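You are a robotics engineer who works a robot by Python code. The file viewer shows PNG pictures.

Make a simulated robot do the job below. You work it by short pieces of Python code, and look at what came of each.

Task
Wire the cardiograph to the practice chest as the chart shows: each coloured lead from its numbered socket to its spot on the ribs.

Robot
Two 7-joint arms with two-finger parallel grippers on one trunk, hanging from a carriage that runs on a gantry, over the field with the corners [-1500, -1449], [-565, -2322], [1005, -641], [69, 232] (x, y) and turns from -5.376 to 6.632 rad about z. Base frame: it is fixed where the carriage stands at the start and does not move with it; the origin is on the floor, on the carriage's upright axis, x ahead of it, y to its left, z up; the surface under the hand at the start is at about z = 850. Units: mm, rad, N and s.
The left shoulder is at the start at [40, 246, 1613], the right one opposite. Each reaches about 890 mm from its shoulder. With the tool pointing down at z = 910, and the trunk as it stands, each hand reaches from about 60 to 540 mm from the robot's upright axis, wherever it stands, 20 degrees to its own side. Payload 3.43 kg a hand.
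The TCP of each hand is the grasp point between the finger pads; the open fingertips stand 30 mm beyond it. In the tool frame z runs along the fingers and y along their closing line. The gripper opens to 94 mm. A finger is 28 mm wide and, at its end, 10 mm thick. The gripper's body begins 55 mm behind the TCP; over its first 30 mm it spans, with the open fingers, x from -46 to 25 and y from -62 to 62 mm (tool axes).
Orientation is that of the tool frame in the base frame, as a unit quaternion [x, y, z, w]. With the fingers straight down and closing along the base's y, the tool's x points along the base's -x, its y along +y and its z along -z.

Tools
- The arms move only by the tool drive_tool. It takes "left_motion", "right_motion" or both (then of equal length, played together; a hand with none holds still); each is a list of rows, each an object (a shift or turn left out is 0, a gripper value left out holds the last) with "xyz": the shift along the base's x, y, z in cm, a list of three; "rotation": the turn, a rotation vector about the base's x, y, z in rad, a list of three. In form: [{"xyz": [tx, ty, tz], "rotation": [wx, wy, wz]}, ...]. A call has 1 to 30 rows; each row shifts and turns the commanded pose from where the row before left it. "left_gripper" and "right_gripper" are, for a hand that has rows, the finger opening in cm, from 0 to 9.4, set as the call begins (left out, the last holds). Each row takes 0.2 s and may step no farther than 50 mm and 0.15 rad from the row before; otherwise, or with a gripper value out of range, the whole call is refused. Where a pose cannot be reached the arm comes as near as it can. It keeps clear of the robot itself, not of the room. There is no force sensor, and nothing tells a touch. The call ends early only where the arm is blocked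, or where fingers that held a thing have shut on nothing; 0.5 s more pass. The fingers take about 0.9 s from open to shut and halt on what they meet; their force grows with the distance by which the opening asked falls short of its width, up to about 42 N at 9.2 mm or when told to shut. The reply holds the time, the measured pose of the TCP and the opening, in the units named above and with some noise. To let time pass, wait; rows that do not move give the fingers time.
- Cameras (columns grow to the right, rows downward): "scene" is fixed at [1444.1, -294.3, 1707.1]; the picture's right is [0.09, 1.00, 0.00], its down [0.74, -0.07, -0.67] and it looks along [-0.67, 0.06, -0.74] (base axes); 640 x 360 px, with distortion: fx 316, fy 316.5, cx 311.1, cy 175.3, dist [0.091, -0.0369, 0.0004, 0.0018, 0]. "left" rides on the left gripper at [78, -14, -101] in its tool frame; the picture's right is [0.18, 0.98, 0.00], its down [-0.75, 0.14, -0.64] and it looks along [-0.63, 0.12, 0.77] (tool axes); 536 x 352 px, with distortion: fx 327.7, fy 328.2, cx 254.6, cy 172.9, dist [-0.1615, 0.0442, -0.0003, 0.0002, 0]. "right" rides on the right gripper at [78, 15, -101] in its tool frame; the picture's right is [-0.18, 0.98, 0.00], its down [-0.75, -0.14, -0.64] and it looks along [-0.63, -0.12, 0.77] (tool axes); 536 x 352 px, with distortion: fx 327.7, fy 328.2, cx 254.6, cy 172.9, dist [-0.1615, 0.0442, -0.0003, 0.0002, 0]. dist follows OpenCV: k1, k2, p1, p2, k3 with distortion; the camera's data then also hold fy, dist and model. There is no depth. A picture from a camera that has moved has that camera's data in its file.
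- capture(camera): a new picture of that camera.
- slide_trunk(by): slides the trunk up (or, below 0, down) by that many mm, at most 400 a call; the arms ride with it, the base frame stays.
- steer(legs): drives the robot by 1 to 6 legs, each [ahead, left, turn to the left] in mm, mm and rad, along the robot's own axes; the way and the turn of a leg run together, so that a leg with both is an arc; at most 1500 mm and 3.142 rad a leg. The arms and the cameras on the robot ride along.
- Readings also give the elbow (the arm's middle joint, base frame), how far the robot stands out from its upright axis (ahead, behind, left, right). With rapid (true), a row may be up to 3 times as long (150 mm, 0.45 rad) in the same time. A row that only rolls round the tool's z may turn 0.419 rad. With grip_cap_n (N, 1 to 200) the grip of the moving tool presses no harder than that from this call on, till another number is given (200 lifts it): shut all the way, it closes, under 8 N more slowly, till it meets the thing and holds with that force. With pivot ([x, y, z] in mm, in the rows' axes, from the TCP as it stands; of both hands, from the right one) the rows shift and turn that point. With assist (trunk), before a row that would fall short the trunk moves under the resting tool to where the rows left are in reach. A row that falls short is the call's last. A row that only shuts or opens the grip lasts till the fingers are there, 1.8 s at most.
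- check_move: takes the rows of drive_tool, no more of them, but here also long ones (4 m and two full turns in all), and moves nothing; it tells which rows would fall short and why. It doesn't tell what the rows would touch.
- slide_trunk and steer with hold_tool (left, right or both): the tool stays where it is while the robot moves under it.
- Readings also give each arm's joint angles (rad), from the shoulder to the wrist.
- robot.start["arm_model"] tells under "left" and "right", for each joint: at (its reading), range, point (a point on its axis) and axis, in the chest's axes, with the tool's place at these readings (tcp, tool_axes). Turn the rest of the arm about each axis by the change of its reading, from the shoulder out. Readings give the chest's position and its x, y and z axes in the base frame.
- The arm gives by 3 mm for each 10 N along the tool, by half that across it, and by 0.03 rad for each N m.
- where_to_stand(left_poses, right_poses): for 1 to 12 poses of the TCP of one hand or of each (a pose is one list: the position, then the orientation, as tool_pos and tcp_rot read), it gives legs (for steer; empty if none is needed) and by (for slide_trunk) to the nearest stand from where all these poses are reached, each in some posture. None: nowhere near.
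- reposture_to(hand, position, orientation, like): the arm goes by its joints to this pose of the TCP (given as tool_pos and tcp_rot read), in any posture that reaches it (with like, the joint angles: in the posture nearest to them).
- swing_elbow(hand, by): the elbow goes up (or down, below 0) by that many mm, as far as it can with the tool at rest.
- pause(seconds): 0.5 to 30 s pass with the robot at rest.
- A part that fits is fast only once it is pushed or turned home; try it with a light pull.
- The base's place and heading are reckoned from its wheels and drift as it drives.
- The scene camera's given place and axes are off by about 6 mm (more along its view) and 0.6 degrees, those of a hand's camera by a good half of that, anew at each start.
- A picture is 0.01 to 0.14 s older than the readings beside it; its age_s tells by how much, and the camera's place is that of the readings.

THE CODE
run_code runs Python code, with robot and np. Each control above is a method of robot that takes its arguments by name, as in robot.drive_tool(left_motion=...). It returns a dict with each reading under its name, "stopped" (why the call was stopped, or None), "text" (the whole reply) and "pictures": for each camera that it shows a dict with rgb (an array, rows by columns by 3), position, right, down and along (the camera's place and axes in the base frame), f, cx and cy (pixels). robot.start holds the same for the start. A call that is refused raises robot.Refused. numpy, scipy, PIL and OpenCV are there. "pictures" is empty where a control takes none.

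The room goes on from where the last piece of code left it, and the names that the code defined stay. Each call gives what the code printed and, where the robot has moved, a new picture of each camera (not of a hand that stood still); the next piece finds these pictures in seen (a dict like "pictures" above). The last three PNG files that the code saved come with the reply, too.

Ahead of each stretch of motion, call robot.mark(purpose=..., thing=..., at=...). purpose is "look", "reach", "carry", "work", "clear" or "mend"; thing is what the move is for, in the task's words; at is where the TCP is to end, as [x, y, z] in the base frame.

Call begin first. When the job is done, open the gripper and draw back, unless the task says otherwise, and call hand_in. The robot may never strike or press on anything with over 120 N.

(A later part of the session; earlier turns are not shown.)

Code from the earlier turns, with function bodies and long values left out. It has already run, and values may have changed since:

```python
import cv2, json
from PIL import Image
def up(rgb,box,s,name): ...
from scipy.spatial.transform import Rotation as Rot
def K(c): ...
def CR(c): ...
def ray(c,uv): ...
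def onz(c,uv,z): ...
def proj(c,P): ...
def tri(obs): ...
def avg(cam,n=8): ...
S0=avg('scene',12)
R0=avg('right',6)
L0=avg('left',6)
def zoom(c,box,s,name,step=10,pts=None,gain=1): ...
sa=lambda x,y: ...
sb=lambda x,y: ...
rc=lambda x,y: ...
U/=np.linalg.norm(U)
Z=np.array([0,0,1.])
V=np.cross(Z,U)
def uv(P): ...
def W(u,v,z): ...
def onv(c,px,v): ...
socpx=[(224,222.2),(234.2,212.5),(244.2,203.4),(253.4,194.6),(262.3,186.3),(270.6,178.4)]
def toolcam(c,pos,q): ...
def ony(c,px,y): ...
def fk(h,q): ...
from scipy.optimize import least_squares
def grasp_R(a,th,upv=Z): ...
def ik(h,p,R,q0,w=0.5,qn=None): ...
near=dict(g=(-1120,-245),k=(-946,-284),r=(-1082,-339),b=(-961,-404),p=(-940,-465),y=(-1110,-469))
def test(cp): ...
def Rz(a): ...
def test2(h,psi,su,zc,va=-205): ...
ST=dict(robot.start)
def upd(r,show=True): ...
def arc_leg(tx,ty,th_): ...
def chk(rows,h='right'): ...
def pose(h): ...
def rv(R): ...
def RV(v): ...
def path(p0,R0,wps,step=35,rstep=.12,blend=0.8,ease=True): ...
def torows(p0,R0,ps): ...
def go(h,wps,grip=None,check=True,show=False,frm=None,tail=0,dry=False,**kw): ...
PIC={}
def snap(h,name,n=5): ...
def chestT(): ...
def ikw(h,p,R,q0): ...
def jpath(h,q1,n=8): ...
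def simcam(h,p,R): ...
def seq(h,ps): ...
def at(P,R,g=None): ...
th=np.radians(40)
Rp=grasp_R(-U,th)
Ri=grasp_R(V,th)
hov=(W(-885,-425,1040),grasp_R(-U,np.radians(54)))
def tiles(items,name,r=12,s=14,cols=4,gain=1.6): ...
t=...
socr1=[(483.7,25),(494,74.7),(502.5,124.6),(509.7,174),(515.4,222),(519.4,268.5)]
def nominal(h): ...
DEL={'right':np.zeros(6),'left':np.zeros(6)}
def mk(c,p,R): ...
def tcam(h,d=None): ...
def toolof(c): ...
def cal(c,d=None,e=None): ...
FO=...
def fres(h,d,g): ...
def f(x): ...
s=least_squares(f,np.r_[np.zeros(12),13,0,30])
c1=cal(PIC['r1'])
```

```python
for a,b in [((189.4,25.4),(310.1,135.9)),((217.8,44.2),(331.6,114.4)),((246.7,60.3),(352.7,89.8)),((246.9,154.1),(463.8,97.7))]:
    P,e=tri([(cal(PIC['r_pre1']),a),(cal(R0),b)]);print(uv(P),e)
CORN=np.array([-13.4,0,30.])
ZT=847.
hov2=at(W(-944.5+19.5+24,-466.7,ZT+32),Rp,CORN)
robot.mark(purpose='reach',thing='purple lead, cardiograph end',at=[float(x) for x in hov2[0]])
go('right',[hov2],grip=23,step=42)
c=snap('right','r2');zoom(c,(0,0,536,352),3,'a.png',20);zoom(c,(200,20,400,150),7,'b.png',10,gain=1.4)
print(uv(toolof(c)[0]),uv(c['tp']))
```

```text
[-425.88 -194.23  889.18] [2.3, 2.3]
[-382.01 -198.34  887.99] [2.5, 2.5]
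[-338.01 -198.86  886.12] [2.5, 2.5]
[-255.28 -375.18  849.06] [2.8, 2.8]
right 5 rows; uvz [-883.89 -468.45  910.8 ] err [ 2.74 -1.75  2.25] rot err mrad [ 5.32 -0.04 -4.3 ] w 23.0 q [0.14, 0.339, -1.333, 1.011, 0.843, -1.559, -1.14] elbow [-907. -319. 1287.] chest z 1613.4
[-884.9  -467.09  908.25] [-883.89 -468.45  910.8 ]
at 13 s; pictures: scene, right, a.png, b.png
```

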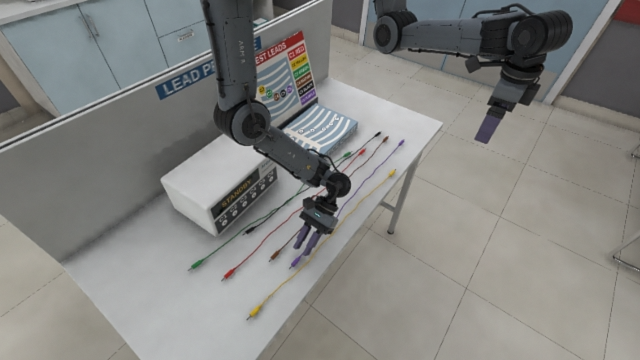

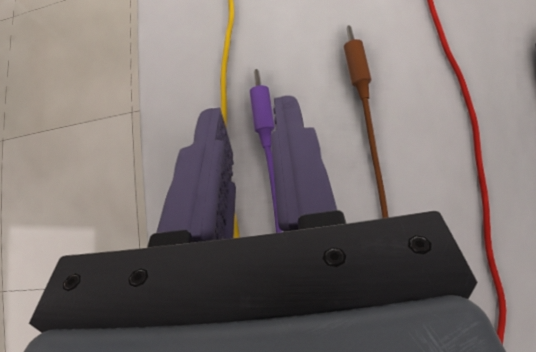

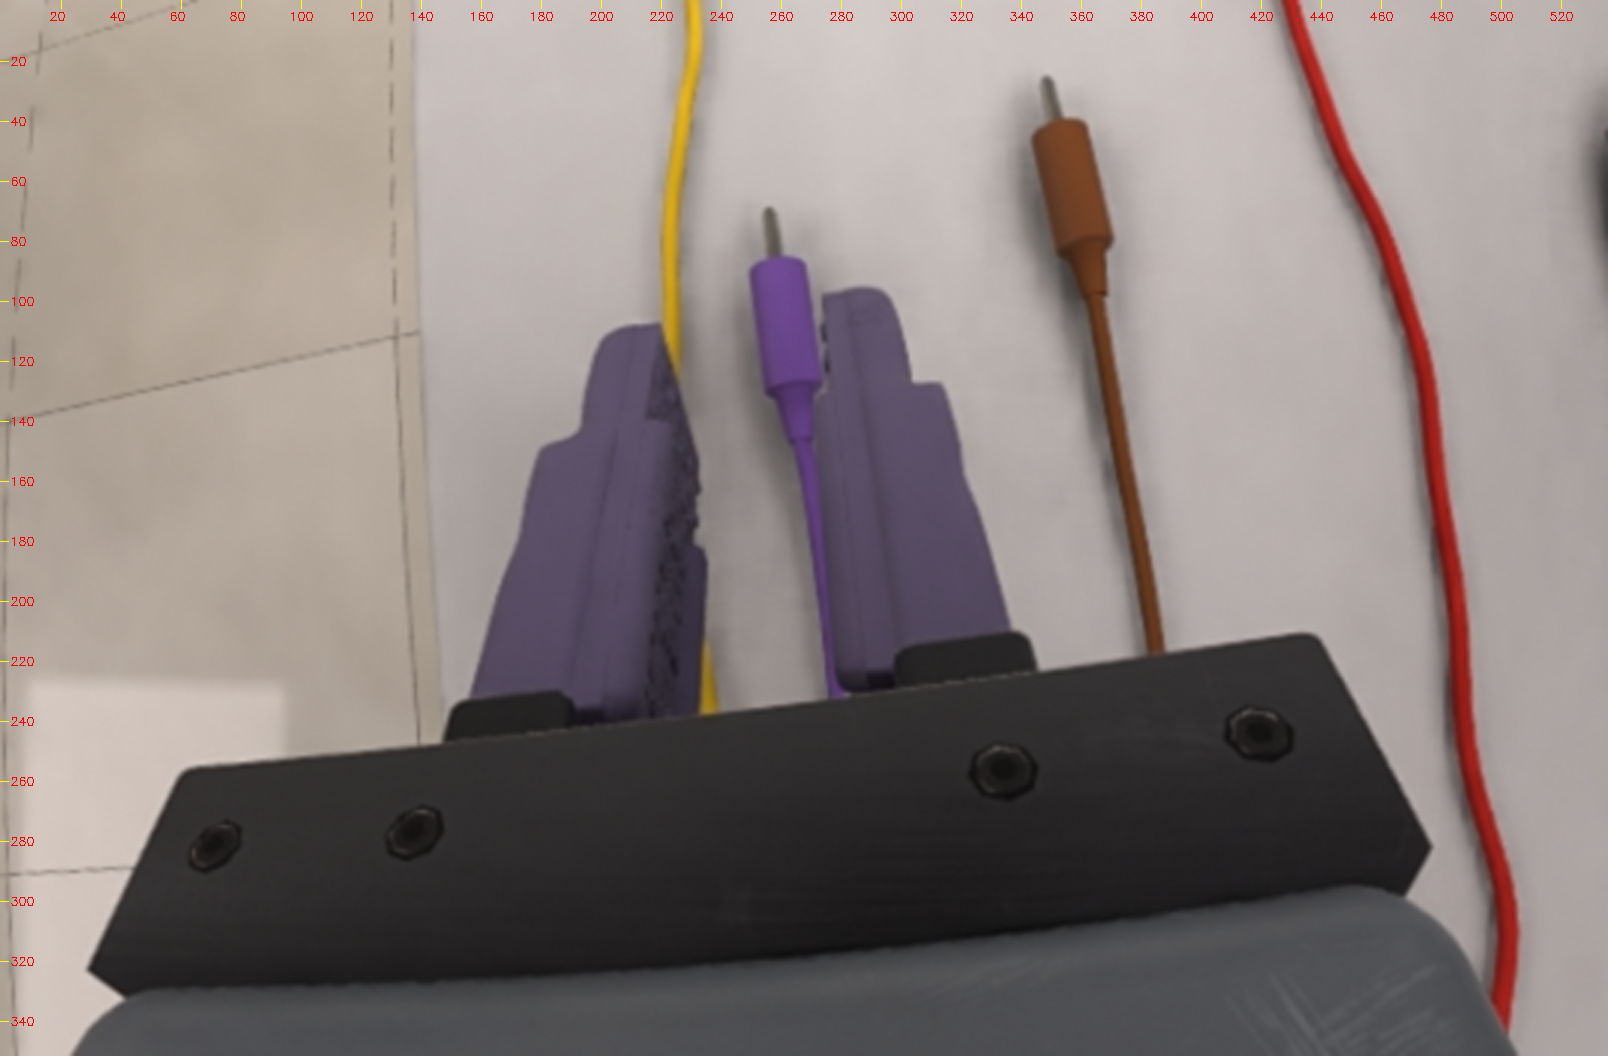

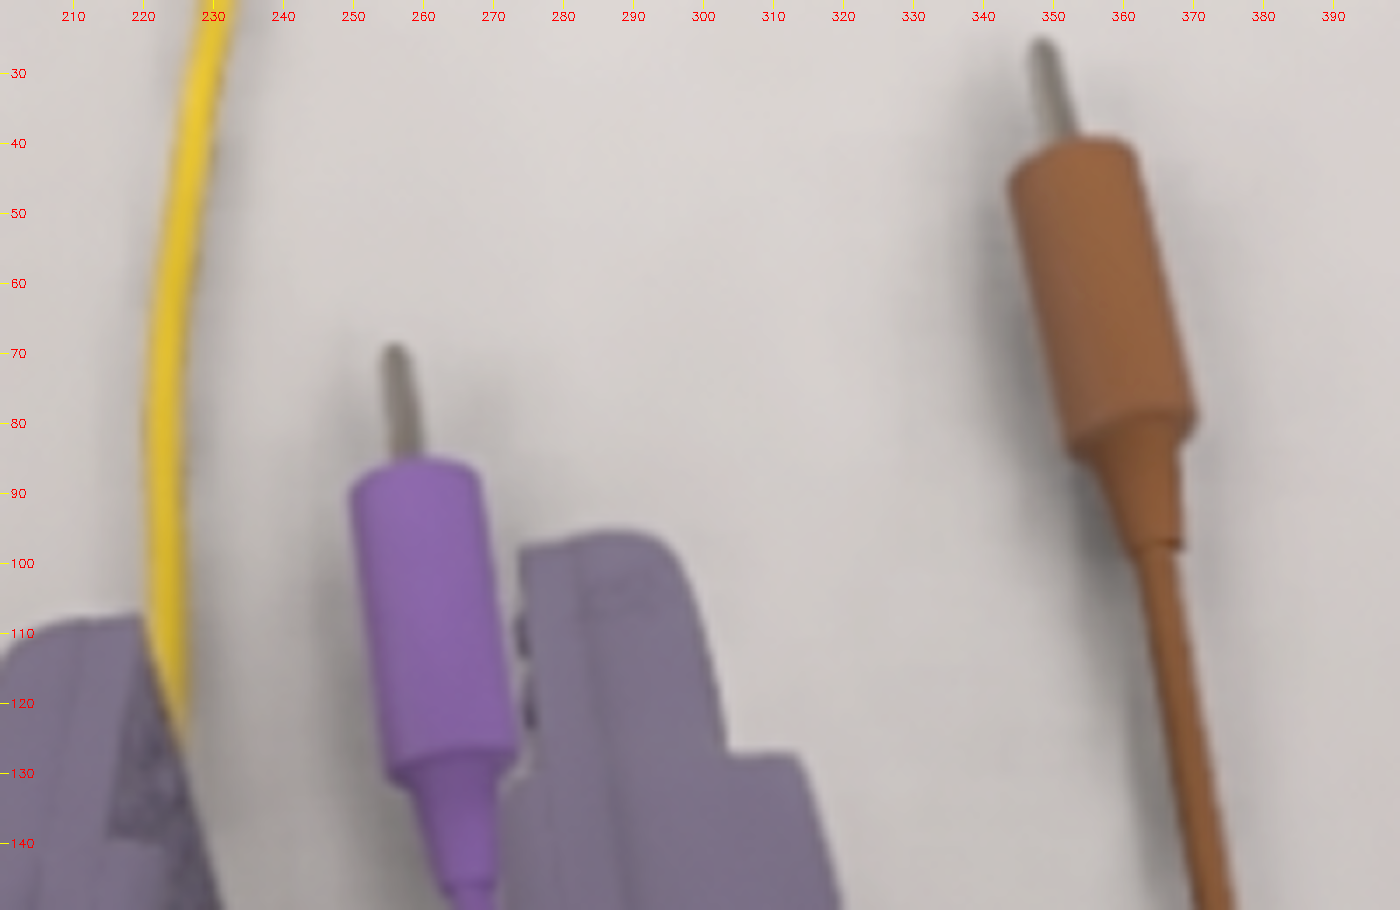

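```python
from scipy.ndimage import map_coordinates, gaussian_filter
def settle(h):
    last=None
    for i in range(12):
        c=robot.capture(camera=h)['pictures'][h]
        if last is not None and np.abs(c['position']-last['position']).max()<.11 and np.abs(c['along']-last['along']).max()<3e-4: break
        last=c
    c['hand']=h;return c
def pose(h): return toolof(settle(h))
def snap(h,name,n=5):
    settle(h);c=avg(h,n);c['hand']=h;c['tp'],c['tR']=toolof(c);c['w']=ST[h+'_width'];c['q']=np.array(ST[h+'_joint angles']);PIC[name]=c;return c
c=snap('right','r2');print(uv(c['tp']),uv(hov2[0]),1e3*uv(rv(c['tR']@Rp.T)))
def unit(v): v=np.array(v,float);return v/np.linalg.norm(v)
def samp(c,pts):
    if 'fl' not in c: c['fl']=c['rgb'].astype(float)
    pts=np.asarray(pts);sh=pts.shape[:-1];q=pts.reshape(-1,2)
    return np.stack([map_coordinates(c['fl'][:,:,k],[q[:,1],q[:,0]],order=1,mode='nearest') for k in range(3)],-1).reshape(*sh,3)
def edges(c,px,nr,rng=2.5):
    t=np.arange(-rng-.8,rng+.81,.1);v=samp(c,px[:,None]+t[None,:,None]*nr[:,None])
    g=np.linalg.norm(v[:,16:]-v[:,:-16],axis=2);t=t[8:-8];k=g.argmax(1);off=[]
    for i in range(len(px)):
        w=np.clip(g[i]-.7*g[i,k[i]],0,None)*(np.abs(t-t[k[i]])<1.3);off.append((w*t).sum()/(w.sum()+1e-9))
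    return px+np.array(off)[:,None]*nr,g.max(1)*((k>1)&(k<len(t)-2))
DIM=dict(r=5.5,L=26.,rp=1.4,Lp=13.5)
def outline(c,F,a,D=None,body=(1.5,24),front=True,pin=(4.5,11)):
    "3D outline points of a plug (F: middle of its front face, a: toward the pin) and points just outside them"
    D=D or DIM;o=c['position']-F;e=o-a*(o@a);d=np.linalg.norm(e);e/=d;s=np.cross(a,e);P=[];N=[]
    for r,ts in((D['r'],-np.linspace(*body,10)),(D['rp'],np.linspace(*pin,6))):
        for sg in(1,-1):
            n=e*r/d+sg*s*np.sqrt(1-(r/d)**2)
            for t in ts: P.append(F+a*t+r*n);N.append(a)
    if front:
        for an in(-.9,-.7,-.5,.5,.7,.9): P.append(F+D['r']*(np.cos(an)*e+np.sin(an)*s));N.append(-np.sin(an)*e+np.cos(an)*s)
    T=F+a*(D['Lp']-1.);vw=unit(T-c['position']);up_=unit(a-vw*(a@vw))
    for an in(-.3,0,0,.3): P.append(T+1.*(np.cos(an)*up_+np.sin(an)*s));N.append(-np.sin(an)*up_+np.cos(an)*s)
    P=np.array(P);p=proj(c,P);tn=proj(c,P+.1*np.array(N))-p;tn/=np.linalg.norm(tn,axis=1)[:,None]
    return p,np.stack([tn[:,1],-tn[:,0]],1)
def fitplug(cams,model,x0,prior=lambda x:[],iters=(2.2,1.8,1.4,1.2),**kw):
    x=np.array(x0,float)
    for rng in iters:
        E=[]
        for c in cams:
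            p,n=outline(c,*model(x),**kw);q,g=edges(c,p,n,rng);E.append((q,n,np.clip(g/40,0,1)))
        def f(x): return np.concatenate([((outline(c,*model(x),**kw)[0]-q)*n).sum(1)*w/.25 for c,(q,n,w) in zip(cams,E)]+[np.array(prior(x),float)])
        s=least_squares(f,x,loss='soft_l1',x_scale='jac');x=s.x
    return x,float(np.sqrt(np.mean(s.fun**2))*.25)
def hdir(y,p=0): return W(np.cos(y)*np.cos(p),np.sin(y)*np.cos(p),np.sin(p))
c1=cal(PIC['r1']);c2=cal(PIC['r2'])
res={}
for n,(a1,b1,a2,b2) in dict(p=((223.2,105.3),(226.8,131.8),(258.8,88.7),(264.2,129.2)),b=((282.1,74.8),(285.9,101.3),(352.6,43.6),(361.3,81.8))).items():
    A,e=tri([(c1,a1),(c2,a2)]);B,e2=tri([(c1,b1),(c2,b2)]);print(n,uv(A),e,uv(B),e2)
    d=uv(A-B)
    m=lambda x:(W(*x[:3]),hdir(x[3]),dict(r=x[4],L=26,rp=x[5],Lp=x[6]))
    x,e=fitplug([c1,c2],m,np.r_[uv(A),np.arctan2(d[1],d[0]),5.5,1.4,13.5]);print(x,e);res[n]=x
zoom(c2,(200,20,400,150),7,'a.png',10,pts=np.vstack([outline(c2,*m(res[n]))[0] for n in res]),gain=1.4)
def cable(c,pts):
    out=[]
    for x,y in pts:
        xs=np.arange(x-7,x+8);v=c['rgb'][y,xs].astype(float);s_=v[:,0]-v[:,2];w=np.clip(s_-(s_.max()+s_.min())/2,0,None);out.append(((w*xs).sum()/w.sum(),y))
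    return out
for z in(843,847,851):
    print(z,[uv(onz(c1,p,z))[:2] for p in cable(c1,[(355,120),(356,140),(356,160),(202,70)])],[uv(onz(c2,p,z))[:2] for p in cable(c2,[(474,125),(477,150),(482,180),(225,50),(223,100)])])
```

```text
[-884.9  -467.09  908.25] [-886.63 -466.7   908.55] [ 5.5  -0.83 -4.43]
p [-942.77 -464.29  855.91] [1.2, 1.2] [-916.48 -464.21  858.54] [1.2, 1.2]
[-942.89 -463.78  855.3    -3.19    4.73    1.35   12.89] 0.3387203081825946
b [-962.11 -403.97  856.38] [1.0, 1.0] [-936.32 -404.27  857.27] [0.9, 0.9]
[-958.16 -404.69  861.39    3.14    5.51    1.4    13.12] 0.1351869388855602
843 [array([-910.54, -339.61]), array([-891.  , -341.68]), array([-871.41, -343.83]), array([-985.04, -484.34])] [array([-903.85, -335.75]), array([-888.39, -338.01]), array([-870.26, -339.59]), array([-980.38, -482.41]), array([-944.74, -487.65])]
847 [array([-910.32, -340.44]), array([-891.01, -342.49]), array([-871.66, -344.61]), array([-983.9, -483.4])] [array([-902.91, -338.14]), array([-887.77, -340.36]), array([-870.02, -341.91]), array([-977.87, -481.78]), array([-942.96, -486.91])]
851 [array([-910.09, -341.27]), array([-891.02, -343.29]), array([-871.9 , -345.39]), array([-982.76, -482.47])] [array([-901.98, -340.54]), array([-887.16, -342.7 ]), array([-869.78, -344.22]), array([-975.35, -481.14]), array([-941.18, -486.16])]
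at 13 s; pictures: a.png
```

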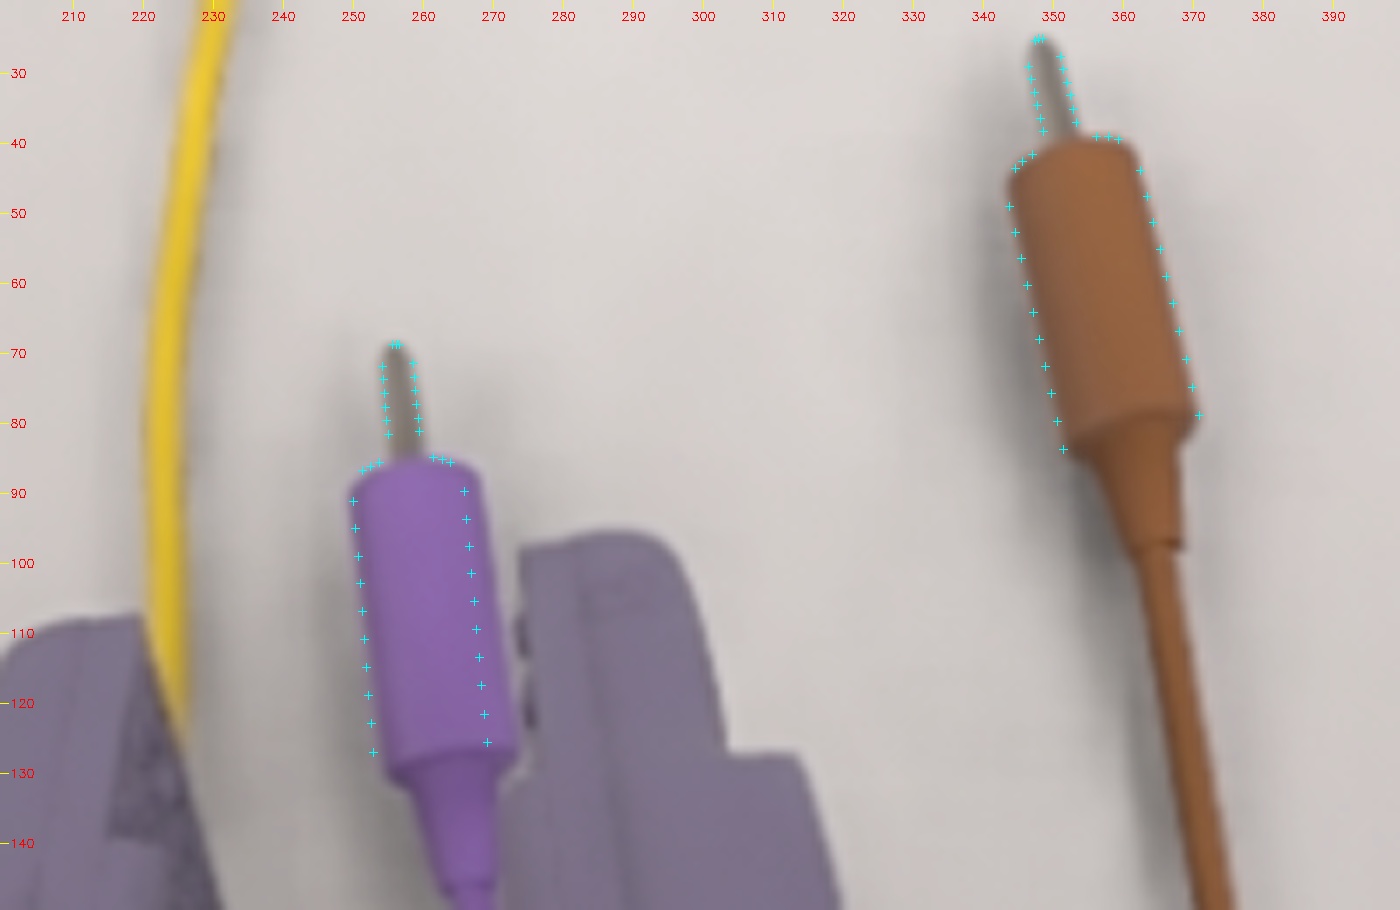

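```python
r=upd(robot.pause(seconds=.5))
print(uv(ST['right_tool_pos']),uv(pose('right')[0]))
cp,C=chestT();p,R,_,_=fk('right',ST['right_joint angles']);print(uv(C@p+cp),1e3*uv(rv(C@R@pose('right')[1].T)))
p,R,_,_=fk('left',ST['left_joint angles']);print(uv(C@p+cp),uv(ST['left_tool_pos']),uv(pose('left')[0]))
def lying(c,pf,pr,z,free=False,**kw):
    A=onz(c,pf,z);d=uv(A-onz(c,pr,z))
    m=(lambda x:(W(x[0],x[1],z),hdir(x[2]),dict(r=x[3],L=26,rp=x[4],Lp=x[5]))) if free else (lambda x:(W(x[0],x[1],z),hdir(x[2])))
    x0=np.r_[uv(A)[:2],np.arctan2(d[1],d[0])]
    if free: x0=np.r_[x0,5.5,1.4,13.5]
    return fitplug([c],m,x0,**kw)
for z in (848,852,856):
  o=[]
  for c,ps in ((c1,[((223.2,105.3),(226.8,131.8)),((282.1,74.8),(285.9,101.3))]),(c2,[((258.8,88.7),(264.2,129.2)),((352.6,43.6),(361.3,81.8))])):
    xs=[lying(c,*p,z,True,body=(1.5,18))[0] for p in ps];print(z,xs,np.linalg.norm(xs[0][:2]-xs[1][:2]))
```

```text
time_s: 13.2
left_tool_pos: [880.1, 180.0, 1248.8]
left_tcp_rot: [-0.411, 0.912, 0.0, 0.0]
left_width: 93.9
left_joint angles: [0.401, -0.223, -0.267, 1.539, -0.227, -1.995, 0.543]
left_elbow: [578.2, 19.6, 1320.4]
right_tool_pos: [965.6, -260.3, 910.8]
right_tcp_rot: [0.843, -0.333, 0.391, 0.157]
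right_width: 23.0
right_joint angles: [0.138, 0.34, -1.333, 1.014, 0.845, -1.557, -1.14]
right_elbow: [881.1, -386.4, 1286.4]
trunk travel left (down, up): [-766.0, 15.0]
robot x, y, heading: [572.9, -234.6, 0.847]
stands out: [569.0, 94.0, 315.0, 409.0]
chest position: [571.4, -236.5, 1613.3]
chest axes: [[0.6633, 0.7483, 0.0], [-0.7483, 0.6633, 0.0], [0.0, 0.0, 1.0]]
[-883.67 -468.25  910.8 ] [-884.88 -468.53  909.57]
[-884.16 -469.02  910.43] [ 1.23 -1.24  0.81]
[-521.18 -731.8  1249.85] [-520.84 -731.92 1248.8 ] [-520.5  -732.69 1250.34]
848 [array([-944.05, -467.21,    3.13,    6.05,    1.47,   13.92]), array([-964.21, -404.58,    3.13,    5.89,    1.5 ,   14.19])] 65.78577348667959
848 [array([-945.42, -463.82,    3.14,    6.  ,    1.52,   14.26]), array([-965.79, -401.13,    3.14,    5.91,    1.54,   14.1 ])] 65.91467645990878
852 [array([-943.4 , -466.47,    3.13,    5.97,    1.45,   13.74]), array([-963.31, -404.62,    3.13,    5.81,    1.48,   14.01])] 64.97017731676758
852 [array([-943.58, -463.56,    3.14,    5.87,    1.49,   13.96]), array([-963.52, -402.2 ,    3.14,    5.78,    1.51,   13.79])] 64.51613843679532
856 [array([-942.75, -465.73,    3.13,    5.9 ,    1.44,   13.57]), array([-962.41, -404.66,    3.13,    5.74,    1.46,   13.84])] 64.15369966545124
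856 [array([-941.74, -463.3 ,    3.14,    5.74,    1.45,   13.65]), array([-961.25, -403.27,    3.14,    5.66,    1.47,   13.48])] 63.12094608296071
at 13 s; pictures: scene
```

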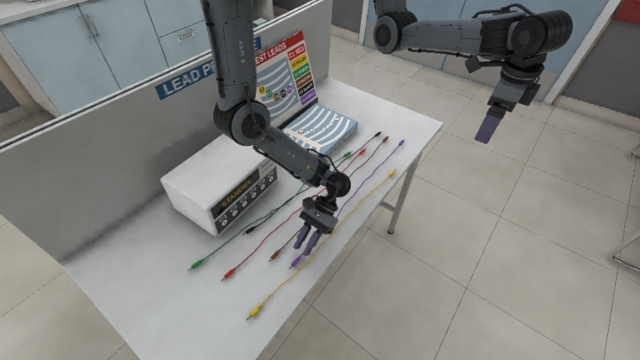

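```python
import time
for i in range(3):
    print(uv(pose('right')[0]));chk([{'xyz':[0,0,1]}])
time.sleep(.5);print(uv(pose('right')[0]))
for i in range(3):
    r=upd(robot.pause(seconds=.5),False);cp,C=chestT();p,R,pts,_=fk('right',ST['right_joint angles']);pc,Rc=pose('right')
    print(ST['time_s'],uv(ST['right_tool_pos']),uv(pc),uv(C@p+cp),1e3*uv(rv(Rc@Rp.T)),1e3*uv(rv(C@R@Rp.T)),1e3*uv(rv(Rot.from_quat(ST['right_tcp_rot']).as_matrix()@Rp.T)),ST['right_joint angles'],ST['right_elbow'],cp)
```

```text
[-884.88 -468.53  909.57]
[-884.88 -468.53  909.57]
[-884.88 -468.53  909.57]
[-884.88 -468.53  909.57]
13.7 [-883.67 -468.25  910.8 ] [-884.86 -468.38  909.57] [-884.16 -469.02  910.43] [ 3.27 -1.32 -3.64] [ 4.48 -2.46 -2.68] [ 5.86 -3.73 -6.61] [0.138, 0.34, -1.333, 1.014, 0.845, -1.557, -1.14] [881.1, -386.4, 1286.4] [ 571.4 -236.5 1613.3]
14.2 [-883.67 -468.25  910.9 ] [-884.88 -468.53  909.57] [-884.16 -469.02  910.43] [ 3.24 -1.23 -3.63] [ 4.48 -2.46 -2.68] [ 4.72 -1.18 -1.16] [0.138, 0.34, -1.333, 1.014, 0.845, -1.557, -1.14] [881.1, -386.4, 1286.4] [ 571.4 -236.5 1613.3]
14.7 [-883.67 -468.25  910.9 ] [-884.87 -468.53  909.57] [-884.16 -469.02  910.43] [ 3.19 -1.27 -3.63] [ 4.48 -2.46 -2.68] [ 4.72 -1.18 -1.16] [0.138, 0.34, -1.333, 1.014, 0.845, -1.557, -1.14] [881.1, -386.4, 1286.4] [ 571.4 -236.5 1613.3]
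at 15 s; pictures: scene
```

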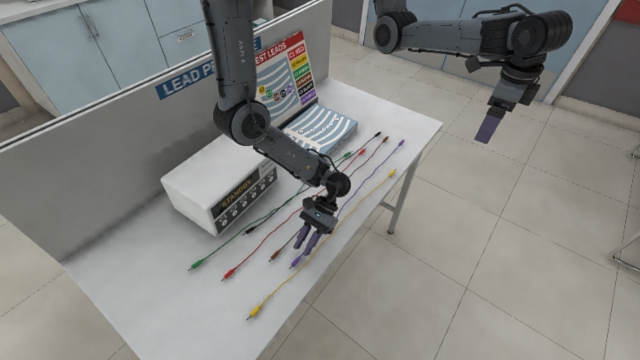

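```python
CHS=[]
def chestT():
    cp,C=np.array(ST['chest position']),np.array(ST['chest axes']).T
    if CHS and (np.linalg.norm(CHS[-1][0]-cp)>2.0 or np.abs(CHS[-1][1]-C).max()>.003): CHS.clear()
    if not CHS or np.abs(CHS[-1][0]-cp).max()>0: CHS.append((cp,C))
    return np.mean([a for a,b in CHS],0),Rot.from_matrix([b for a,b in CHS]).mean().as_matrix()
def fkw(h,q):
    cp,C=chestT();p,R,_,_=fk(h,q);return C@p+cp,C@R
def fuse(l,w=(.5,.25,.25)):
    return sum(a[0]*k for a,k in zip(l,w)),Rot.from_matrix([a[1] for a in l]).mean(weights=(.65,.15,.2)).as_matrix()
def pose(h):
    return fuse([fkw(h,ST[h+'_joint angles']),(np.array(ST[h+'_tool_pos']),Rot.from_quat(ST[h+'_tcp_rot']).as_matrix()),toolof(settle(h))])
def snap(h,name,n=5):
    p,R=pose(h);c=avg(h,n);c['hand']=h;c['tp'],c['tR']=p,R;c['w']=ST[h+'_width'];c['q']=np.array(ST[h+'_joint angles']);PIC[name]=c;return c
def cal(c,d=None,e=None):
    if isinstance(c,str): c=PIC[c]
    if 'fl' not in c: c['fl']=c['rgb'].astype(float)
    p,R=(c['tp'],c['tR']) if 'tp' in c else toolof(c)
    if e is not None: p=p+e[:3];R=RV(e[3:])@R
    t=tcam(c['hand'],d);return mk(c,p+R@t['position'],R@CR(t))
c=PIC['r1'];l=[fkw('right',c['q']),(c['tp'],c['tR']),toolof(c)];print([uv(a[0]) for a in l],[1e3*uv(rv(a[1]@hov[1].T)) for a in l]);c['tp'],c['tR']=fuse(l)
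c=PIC['r0'];l=[fkw('right',c['q']),(c['tp'],c['tR']),toolof(c)];print([uv(a[0]) for a in l]);c['tp'],c['tR']=fuse(l)
snap('right','r2')
c1=cal('r1');c2=cal('r2')
for z in (848,852,856):
  for c,ps in ((c1,[((223.2,105.3),(226.8,131.8)),((282.1,74.8),(285.9,101.3))]),(c2,[((258.8,88.7),(264.2,129.2)),((352.6,43.6),(361.3,81.8))])):
    xs=[lying(c,*p,z,True,body=(1.5,18))[0] for p in ps];print(z,xs,np.linalg.norm(xs[0][:2]-xs[1][:2]))
for z in(843,847,851):
    print(z,[uv(onz(c1,p,z))[:2] for p in cable(c1,[(356,140),(202,70)])],[uv(onz(c2,p,z))[:2] for p in cable(c2,[(477,146),(225,42)])])
```

```text
[array([-886.84, -424.96, 1040.21]), array([-886.21, -425.21, 1039.4 ]), array([-886.66, -423.96, 1040.25])] [array([-0.92,  2.22,  4.52]), array([-1.63,  0.27,  3.78]), array([-0.58,  3.42,  2.4 ])]
[array([-728.31, -514.05, 1205.89]), array([-728.25, -513.5 , 1205.8 ]), array([-728.38, -513.56, 1205.99])]
848 [array([-943.67, -468.13,    3.14,    6.04,    1.47,   13.9 ]), array([-963.9 , -405.6 ,    3.13,    5.88,    1.49,   14.16])] 65.72294113300845
848 [array([-945.95, -465.8 ,    3.15,    6.07,    1.52,   14.4 ]), array([-966.54, -402.39,    3.14,    5.98,    1.45,   14.33])] 66.66868421416093
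852 [array([-943.03, -467.39,    3.14,    5.97,    1.45,   13.72]), array([-963.01, -405.63,    3.13,    5.81,    1.48,   13.99])] 64.90744271643221
852 [array([-944.11, -465.53,    3.15,    5.94,    1.48,   14.09]), array([-964.27, -403.45,    3.14,    5.85,    1.41,   14.02])] 65.27174061616346
856 [array([-942.39, -466.65,    3.14,    5.89,    1.43,   13.55]), array([-962.12, -405.67,    3.13,    5.73,    1.46,   13.81])] 64.09117197622955
856 [array([-942.27, -465.27,    3.15,    5.81,    1.45,   13.79]), array([-962.  , -404.51,    3.14,    5.73,    1.38,   13.72])] 63.8769889484785
843 [array([-890.86, -342.63]), array([-984.58, -485.3 ])] [array([-890.63, -338.27]), array([-986.86, -483.24])]
847 [array([-890.87, -343.43]), array([-983.45, -484.36])] [array([-889.97, -340.62]), array([-984.23, -482.63])]
851 [array([-890.88, -344.23]), array([-982.31, -483.42])] [array([-889.3 , -342.96]), array([-981.6 , -482.01])]
at 15 s; pictures: none, as the robot has not moved
```

```python
DIM=dict(r=5.88,L=26.,rp=1.47,Lp=14.)
ZT=849.
Fp=W(-942.7,-465.3,ZT+6);ap=hdir(3.145);Rg=grasp_R(ap,th)
Cg=Fp-19.5*ap-5*Z
g=at(Cg,Rg,CORN)
robot.mark(purpose='reach',thing='purple lead, cardiograph end',at=[float(x) for x in g[0]])
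go('right',[(g[0]+13*Z-3*ap,Rg,14),(g[0],Rg,7)],grip=20)
c=snap('right','r3');c3=cal(c)
zoom(c,(190,50,320,180),8,'a.png',10,pts=outline(c3,Fp,ap)[0],gain=1.5);zoom(c,(0,0,536,352),2.5,'b.png',20)
```

```text
right 5 rows; uvz [-908.52 -464.04  879.86] err [0.31 1.15 0.31] rot err mrad [-1.77  5.74 -1.23] w 20.2 q [0.093, 0.274, -1.206, 0.836, 0.775, -1.381, -1.122] elbow [-888. -305. 1280.] chest z 1613.7
at 16 s; pictures: scene, right, a.png, b.png
```

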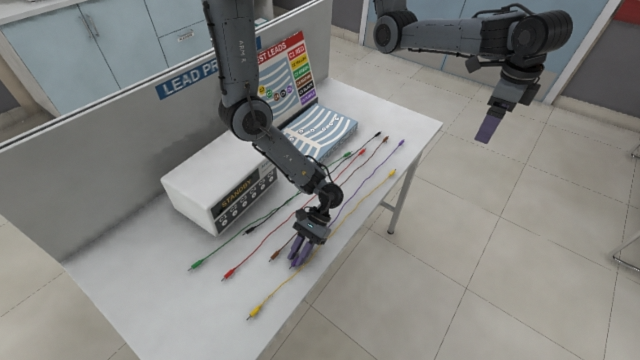

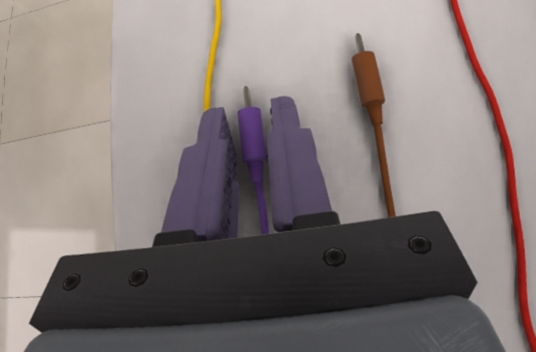

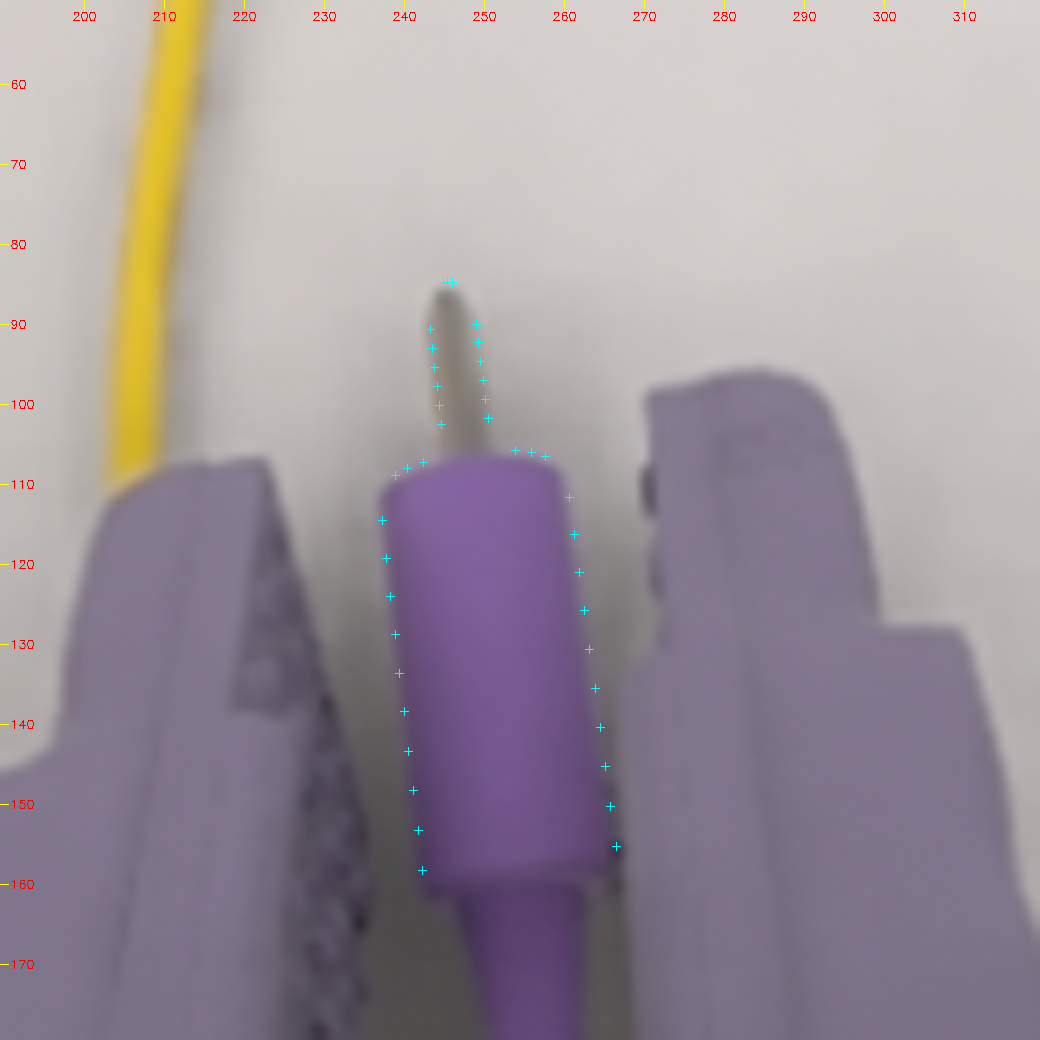

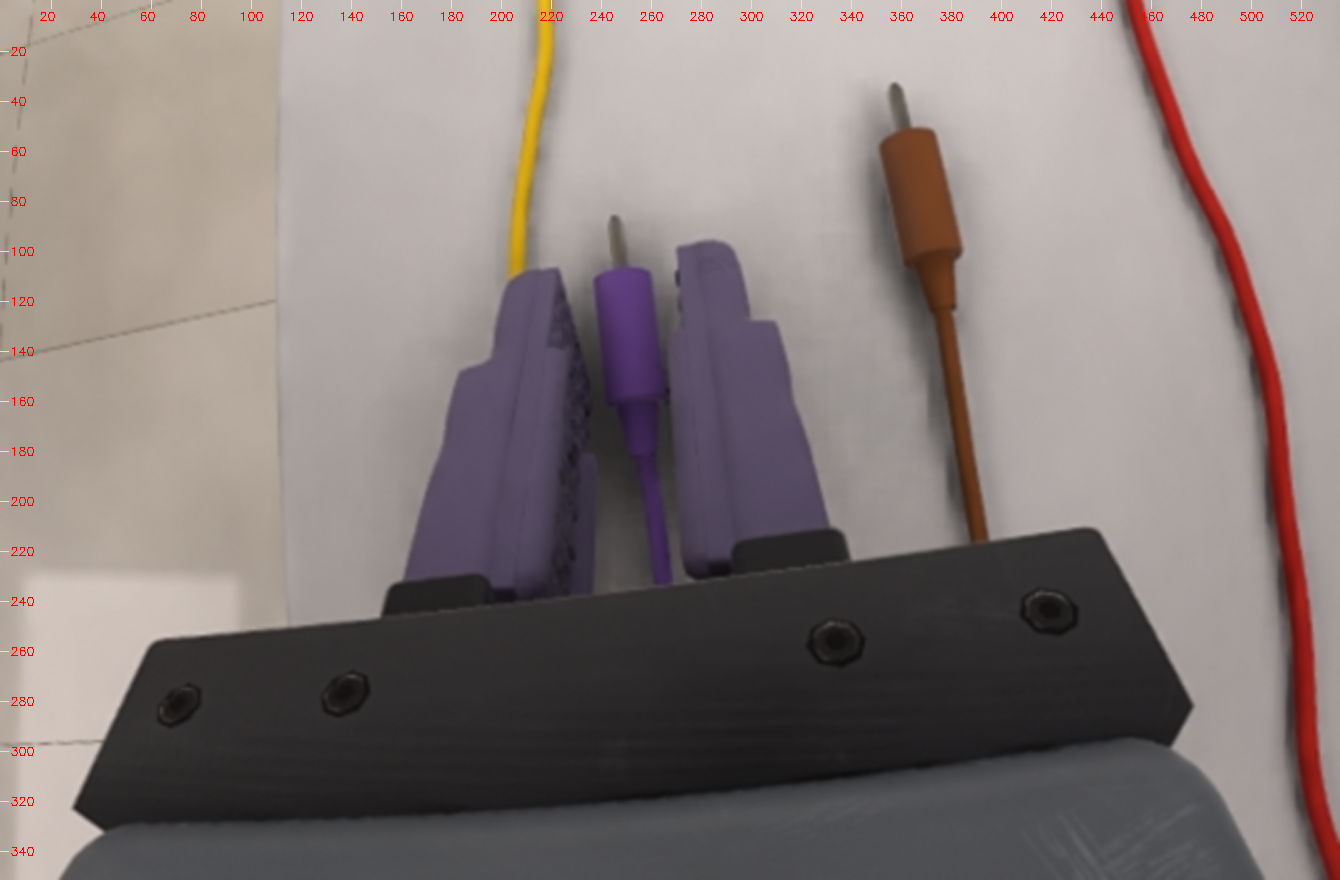

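```python
for z in (852,854,856):
  for c,ps in ((c1,[((223.2,105.3),(226.8,131.8)),((282.1,74.8),(285.9,101.3))]),(c2,[((258.8,88.7),(264.2,129.2)),((352.6,43.6),(361.3,81.8))]),(c3,[((248.3,109.7),(254.2,159)),((362.2,55),(372.4,102.2))])):
    xs=[lying(c,*p,z,True,body=(1.5,18))[0] for p in ps];print(z,xs,np.linalg.norm(xs[0][:2]-xs[1][:2]))
for z in(847,849,851):
    print(z,[uv(onz(c1,p,z))[:2] for p in cable(c1,[(356,140),(202,70)])],[uv(onz(c3,p,z))[:2] for p in cable(c3,[(510,178),(214,40)])])
c=PIC['r3'];print('corner',uv(c['tp']+c['tR']@CORN))
```

```text
852 [array([-943.03, -467.39,    3.14,    5.97,    1.45,   13.72]), array([-963.01, -405.63,    3.13,    5.81,    1.48,   13.99])] 64.90744271643221
852 [array([-944.11, -465.53,    3.15,    5.94,    1.48,   14.09]), array([-964.27, -403.45,    3.14,    5.85,    1.41,   14.02])] 65.27174061616346
852 [array([-943.59, -465.82,    3.15,    5.92,    1.53,   14.14]), array([-963.69, -403.76,    3.14,    5.84,    1.56,   14.1 ])] 65.23183029592182
854 [array([-942.71, -467.02,    3.14,    5.93,    1.44,   13.64]), array([-962.56, -405.65,    3.13,    5.77,    1.47,   13.9 ])] 64.49919371066085
854 [array([-943.19, -465.4 ,    3.15,    5.88,    1.47,   13.94]), array([-963.13, -403.98,    3.14,    5.79,    1.4 ,   13.87])] 64.5735400506144
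854 [array([-942.79, -465.59,    3.15,    5.85,    1.51,   13.95]), array([-962.63, -404.32,    3.14,    5.76,    1.53,   13.91])] 64.39940633705149
856 [array([-942.39, -466.65,    3.14,    5.89,    1.43,   13.55]), array([-962.12, -405.67,    3.13,    5.73,    1.46,   13.81])] 64.09117197622955
856 [array([-942.27, -465.27,    3.15,    5.81,    1.45,   13.79]), array([-962.  , -404.51,    3.14,    5.73,    1.38,   13.72])] 63.8769889484785
856 [array([-941.99, -465.36,    3.15,    5.77,    1.47,   13.77]), array([-961.58, -404.88,    3.14,    5.69,    1.51,   13.73])] 63.568767931571045
847 [array([-890.87, -343.43]), array([-983.45, -484.36])] [array([-891.59, -340.69]), array([-992.04, -480.87])]
849 [array([-890.88, -343.83]), array([-982.88, -483.89])] [array([-891.46, -342.02]), array([-990.67, -480.46])]
851 [array([-890.88, -344.23]), array([-982.31, -483.42])] [array([-891.34, -343.35]), array([-989.3 , -480.04])]
corner [-923.05 -464.12  850.39]
at 16 s; pictures: none, as the robot has not moved
```

```python
ZT=847.6
def rel(h,ds,grip=None,rots=None,**kw):
    rows=[{'xyz':[float(x)/10 for x in d]} for d in ds]
    if rots is not None:
        for r_,w in zip(rows,rots): r_['rotation']=[float(x) for x in w]
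    a={h+'_motion':rows,**kw}
    if grip is not None: a[h+'_gripper']=grip/10
    p0,R0_=pose(h);r=upd(robot.drive_tool(**a),False);p,R=pose(h)
    print(h,'asked',uv(np.sum(ds,0)),'moved',uv(p-p0),'turn',1e3*uv(rv(R@R0_.T)),'uvz',uv(p),'w',ST[h+'_width'])
    return r
O=np.zeros(3)
rel('right',[W(0,-1.2,-1.7)])
snap('right','r4')
rel('right',[O],grip=0)
c=snap('right','r5');c5=cal(c)
zoom(c,(190,50,320,180),8,'a.png',10,gain=1.5)
print('corner',uv(c['tp']+c['tR']@CORN))
```

```text
right asked [-0.  -1.2 -1.7] moved [ 0.33 -0.3  -0.12] turn [2.09 4.06 0.4 ] uvz [-908.19 -464.33  879.73] w 20.2
right asked [0. 0. 0.] moved [-0.5  -1.04  0.26] turn [-0.2  -5.04 -4.89] uvz [-908.69 -465.37  880.  ] w 9.8
corner [-923.2  -465.33  850.52]
at 17 s; pictures: scene, right, a.png
```

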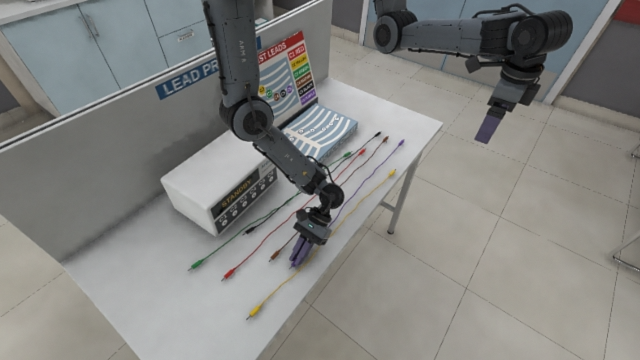

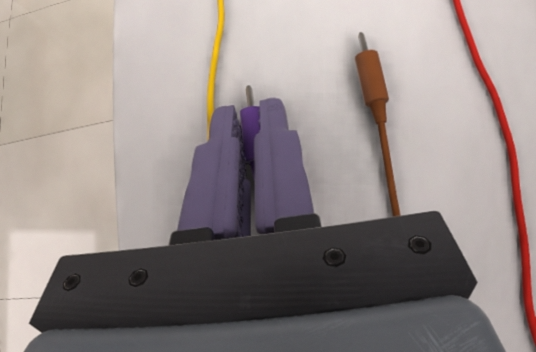

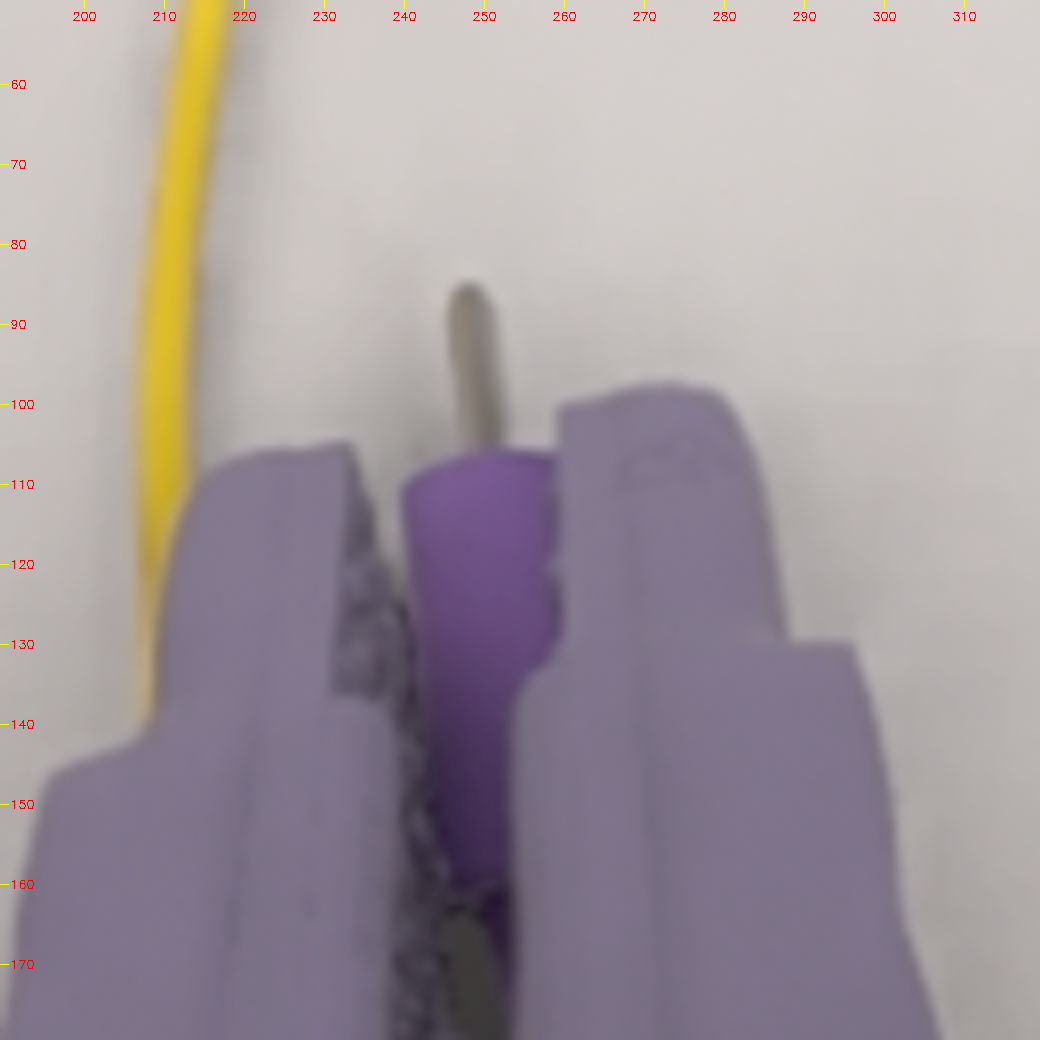

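```python
FO['right']+=[(23.0,-1,1,(219.9,107.3),.5),(23.0,1,1,(273.6,97.8),.5),(20.2,-1,1,(222.7,106.8),.5),(20.2,1,1,(270.2,98.2),.5),(9.8,-1,1,(233.7,104.8),.5),(9.8,1,1,(259.3,100.1),.5)]
def f(x): return np.r_[fres('right',x[:6],x[12:]),fres('left',x[6:12],x[12:]),(x[12]-13.5)/1,x[13]/1,(x[14]-30)/.3]
s=least_squares(f,np.r_[np.zeros(12),13,0,30]);print(s.x[:3],s.x[3:6]*1e3,s.x[6:9],s.x[9:12]*1e3,s.x[12:]);print(s.fun)
for n in('r3','r4','r5'):
    cc=cal(n);ps=cable(cc,[(511,178),(216,40)]);print(n,ps,ps[0][0]-ps[1][0])
def ring(c,p,rmax=30):
    "outer edge points of the bright ring round p, and the middle of its dark hole"
    g=c['rgb'].astype(float).mean(2);an=np.linspace(0,2*np.pi,48,endpoint=False);t=np.arange(0,rmax,.1);out=[]
    for a in an:
        q=np.array(p)+t[:,None]*[np.cos(a),np.sin(a)];v=map_coordinates(g,[q[:,1],q[:,0]],order=1,mode='nearest')
        d=v[16:]-v[:-16];k0=np.argmax(v>.8*v.max());d[:k0]=0;ks=np.where(d<.6*d.min())[0]
        if len(ks)==0: continue
        ks=ks[ks<ks[0]+25];w=-d[ks]+.6*d.min();k=(w*(ks+8)).sum()/w.sum();out.append(np.array(p)+k*.1*np.array([np.cos(a),np.sin(a)]))
    return np.array(out)
for z in(870,875,880):
    P=np.array([uv(onz(c1,p,z)) for p in socr1]);print(z,P[[0,5]],np.linalg.norm(np.diff(P,axis=0),axis=1),np.arctan2(*(P[5]-P[0])[[1,0]]))
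print([uv(onz(c1,p,ZT)) for p in[(457,10),(478,100),(494,200),(500,285)]])
zoom(c1,(430,0,536,180),6,'a.png',10,pts=np.vstack([ring(c1,p,15) for p in socr1]),gain=1.4)
zoom(c1,(430,170,536,350),6,'b.png',10,pts=np.vstack([ring(c1,p,15) for p in socr1]),gain=1.4)
```

```text
[ 3.76  1.77 -2.37] [1.8  0.86 3.59] [0.32 1.17 0.64] [-0.25  0.04  1.4 ] [13.48  0.93 30.02]
[ 0.17 -1.29  0.08  0.42  0.66 -0.39  0.1  -1.63  0.04  0.2   0.16  0.59  0.01  0.39 -0.42 -0.17 -0.28  0.4  -0.09 -0.22  0.36  0.63  0.09 -0.11 -0.61  0.64
  1.25  0.59 -0.79  0.36  0.17  0.72  0.11 -0.25 -0.11  0.42 -0.11  0.1   0.15  0.07  0.11  0.39  0.21 -0.05  0.01  0.28 -0.02  0.93  0.06]
r3 [(np.float64(511.434188034188), 178), (np.float64(214.43801652892563), 40)] 296.9961715052624
r4 [(np.float64(511.3979057591623), 178), (np.float64(214.5284090909091), 40)] 296.8694966682532
r5 [(np.float64(515.2657807308971), 178), (np.float64(217.14285714285714), 40)] 298.12292358803995
870 [[-979.84 -213.46  870.  ]
 [-746.44 -201.68  870.  ]] [46.85 46.62 46.65 46.6  46.98] 0.050399946250145475
875 [[-978.38 -216.7   875.  ]
 [-748.86 -205.12  875.  ]] [46.07 45.84 45.88 45.83 46.2 ] 0.050399946250145614
880 [[-976.92 -219.94  880.  ]
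 [-751.28 -208.55  880.  ]] [45.29 45.07 45.1  45.05 45.42] 0.050399946250145634
[array([-1004.43,  -223.77,   847.6 ]), array([-913.36, -216.75,  847.6 ]), array([-812.24, -210.51,  847.6 ]), array([-720.96, -208.28,  847.6 ])]
at 17 s; pictures: a.png, b.png
```

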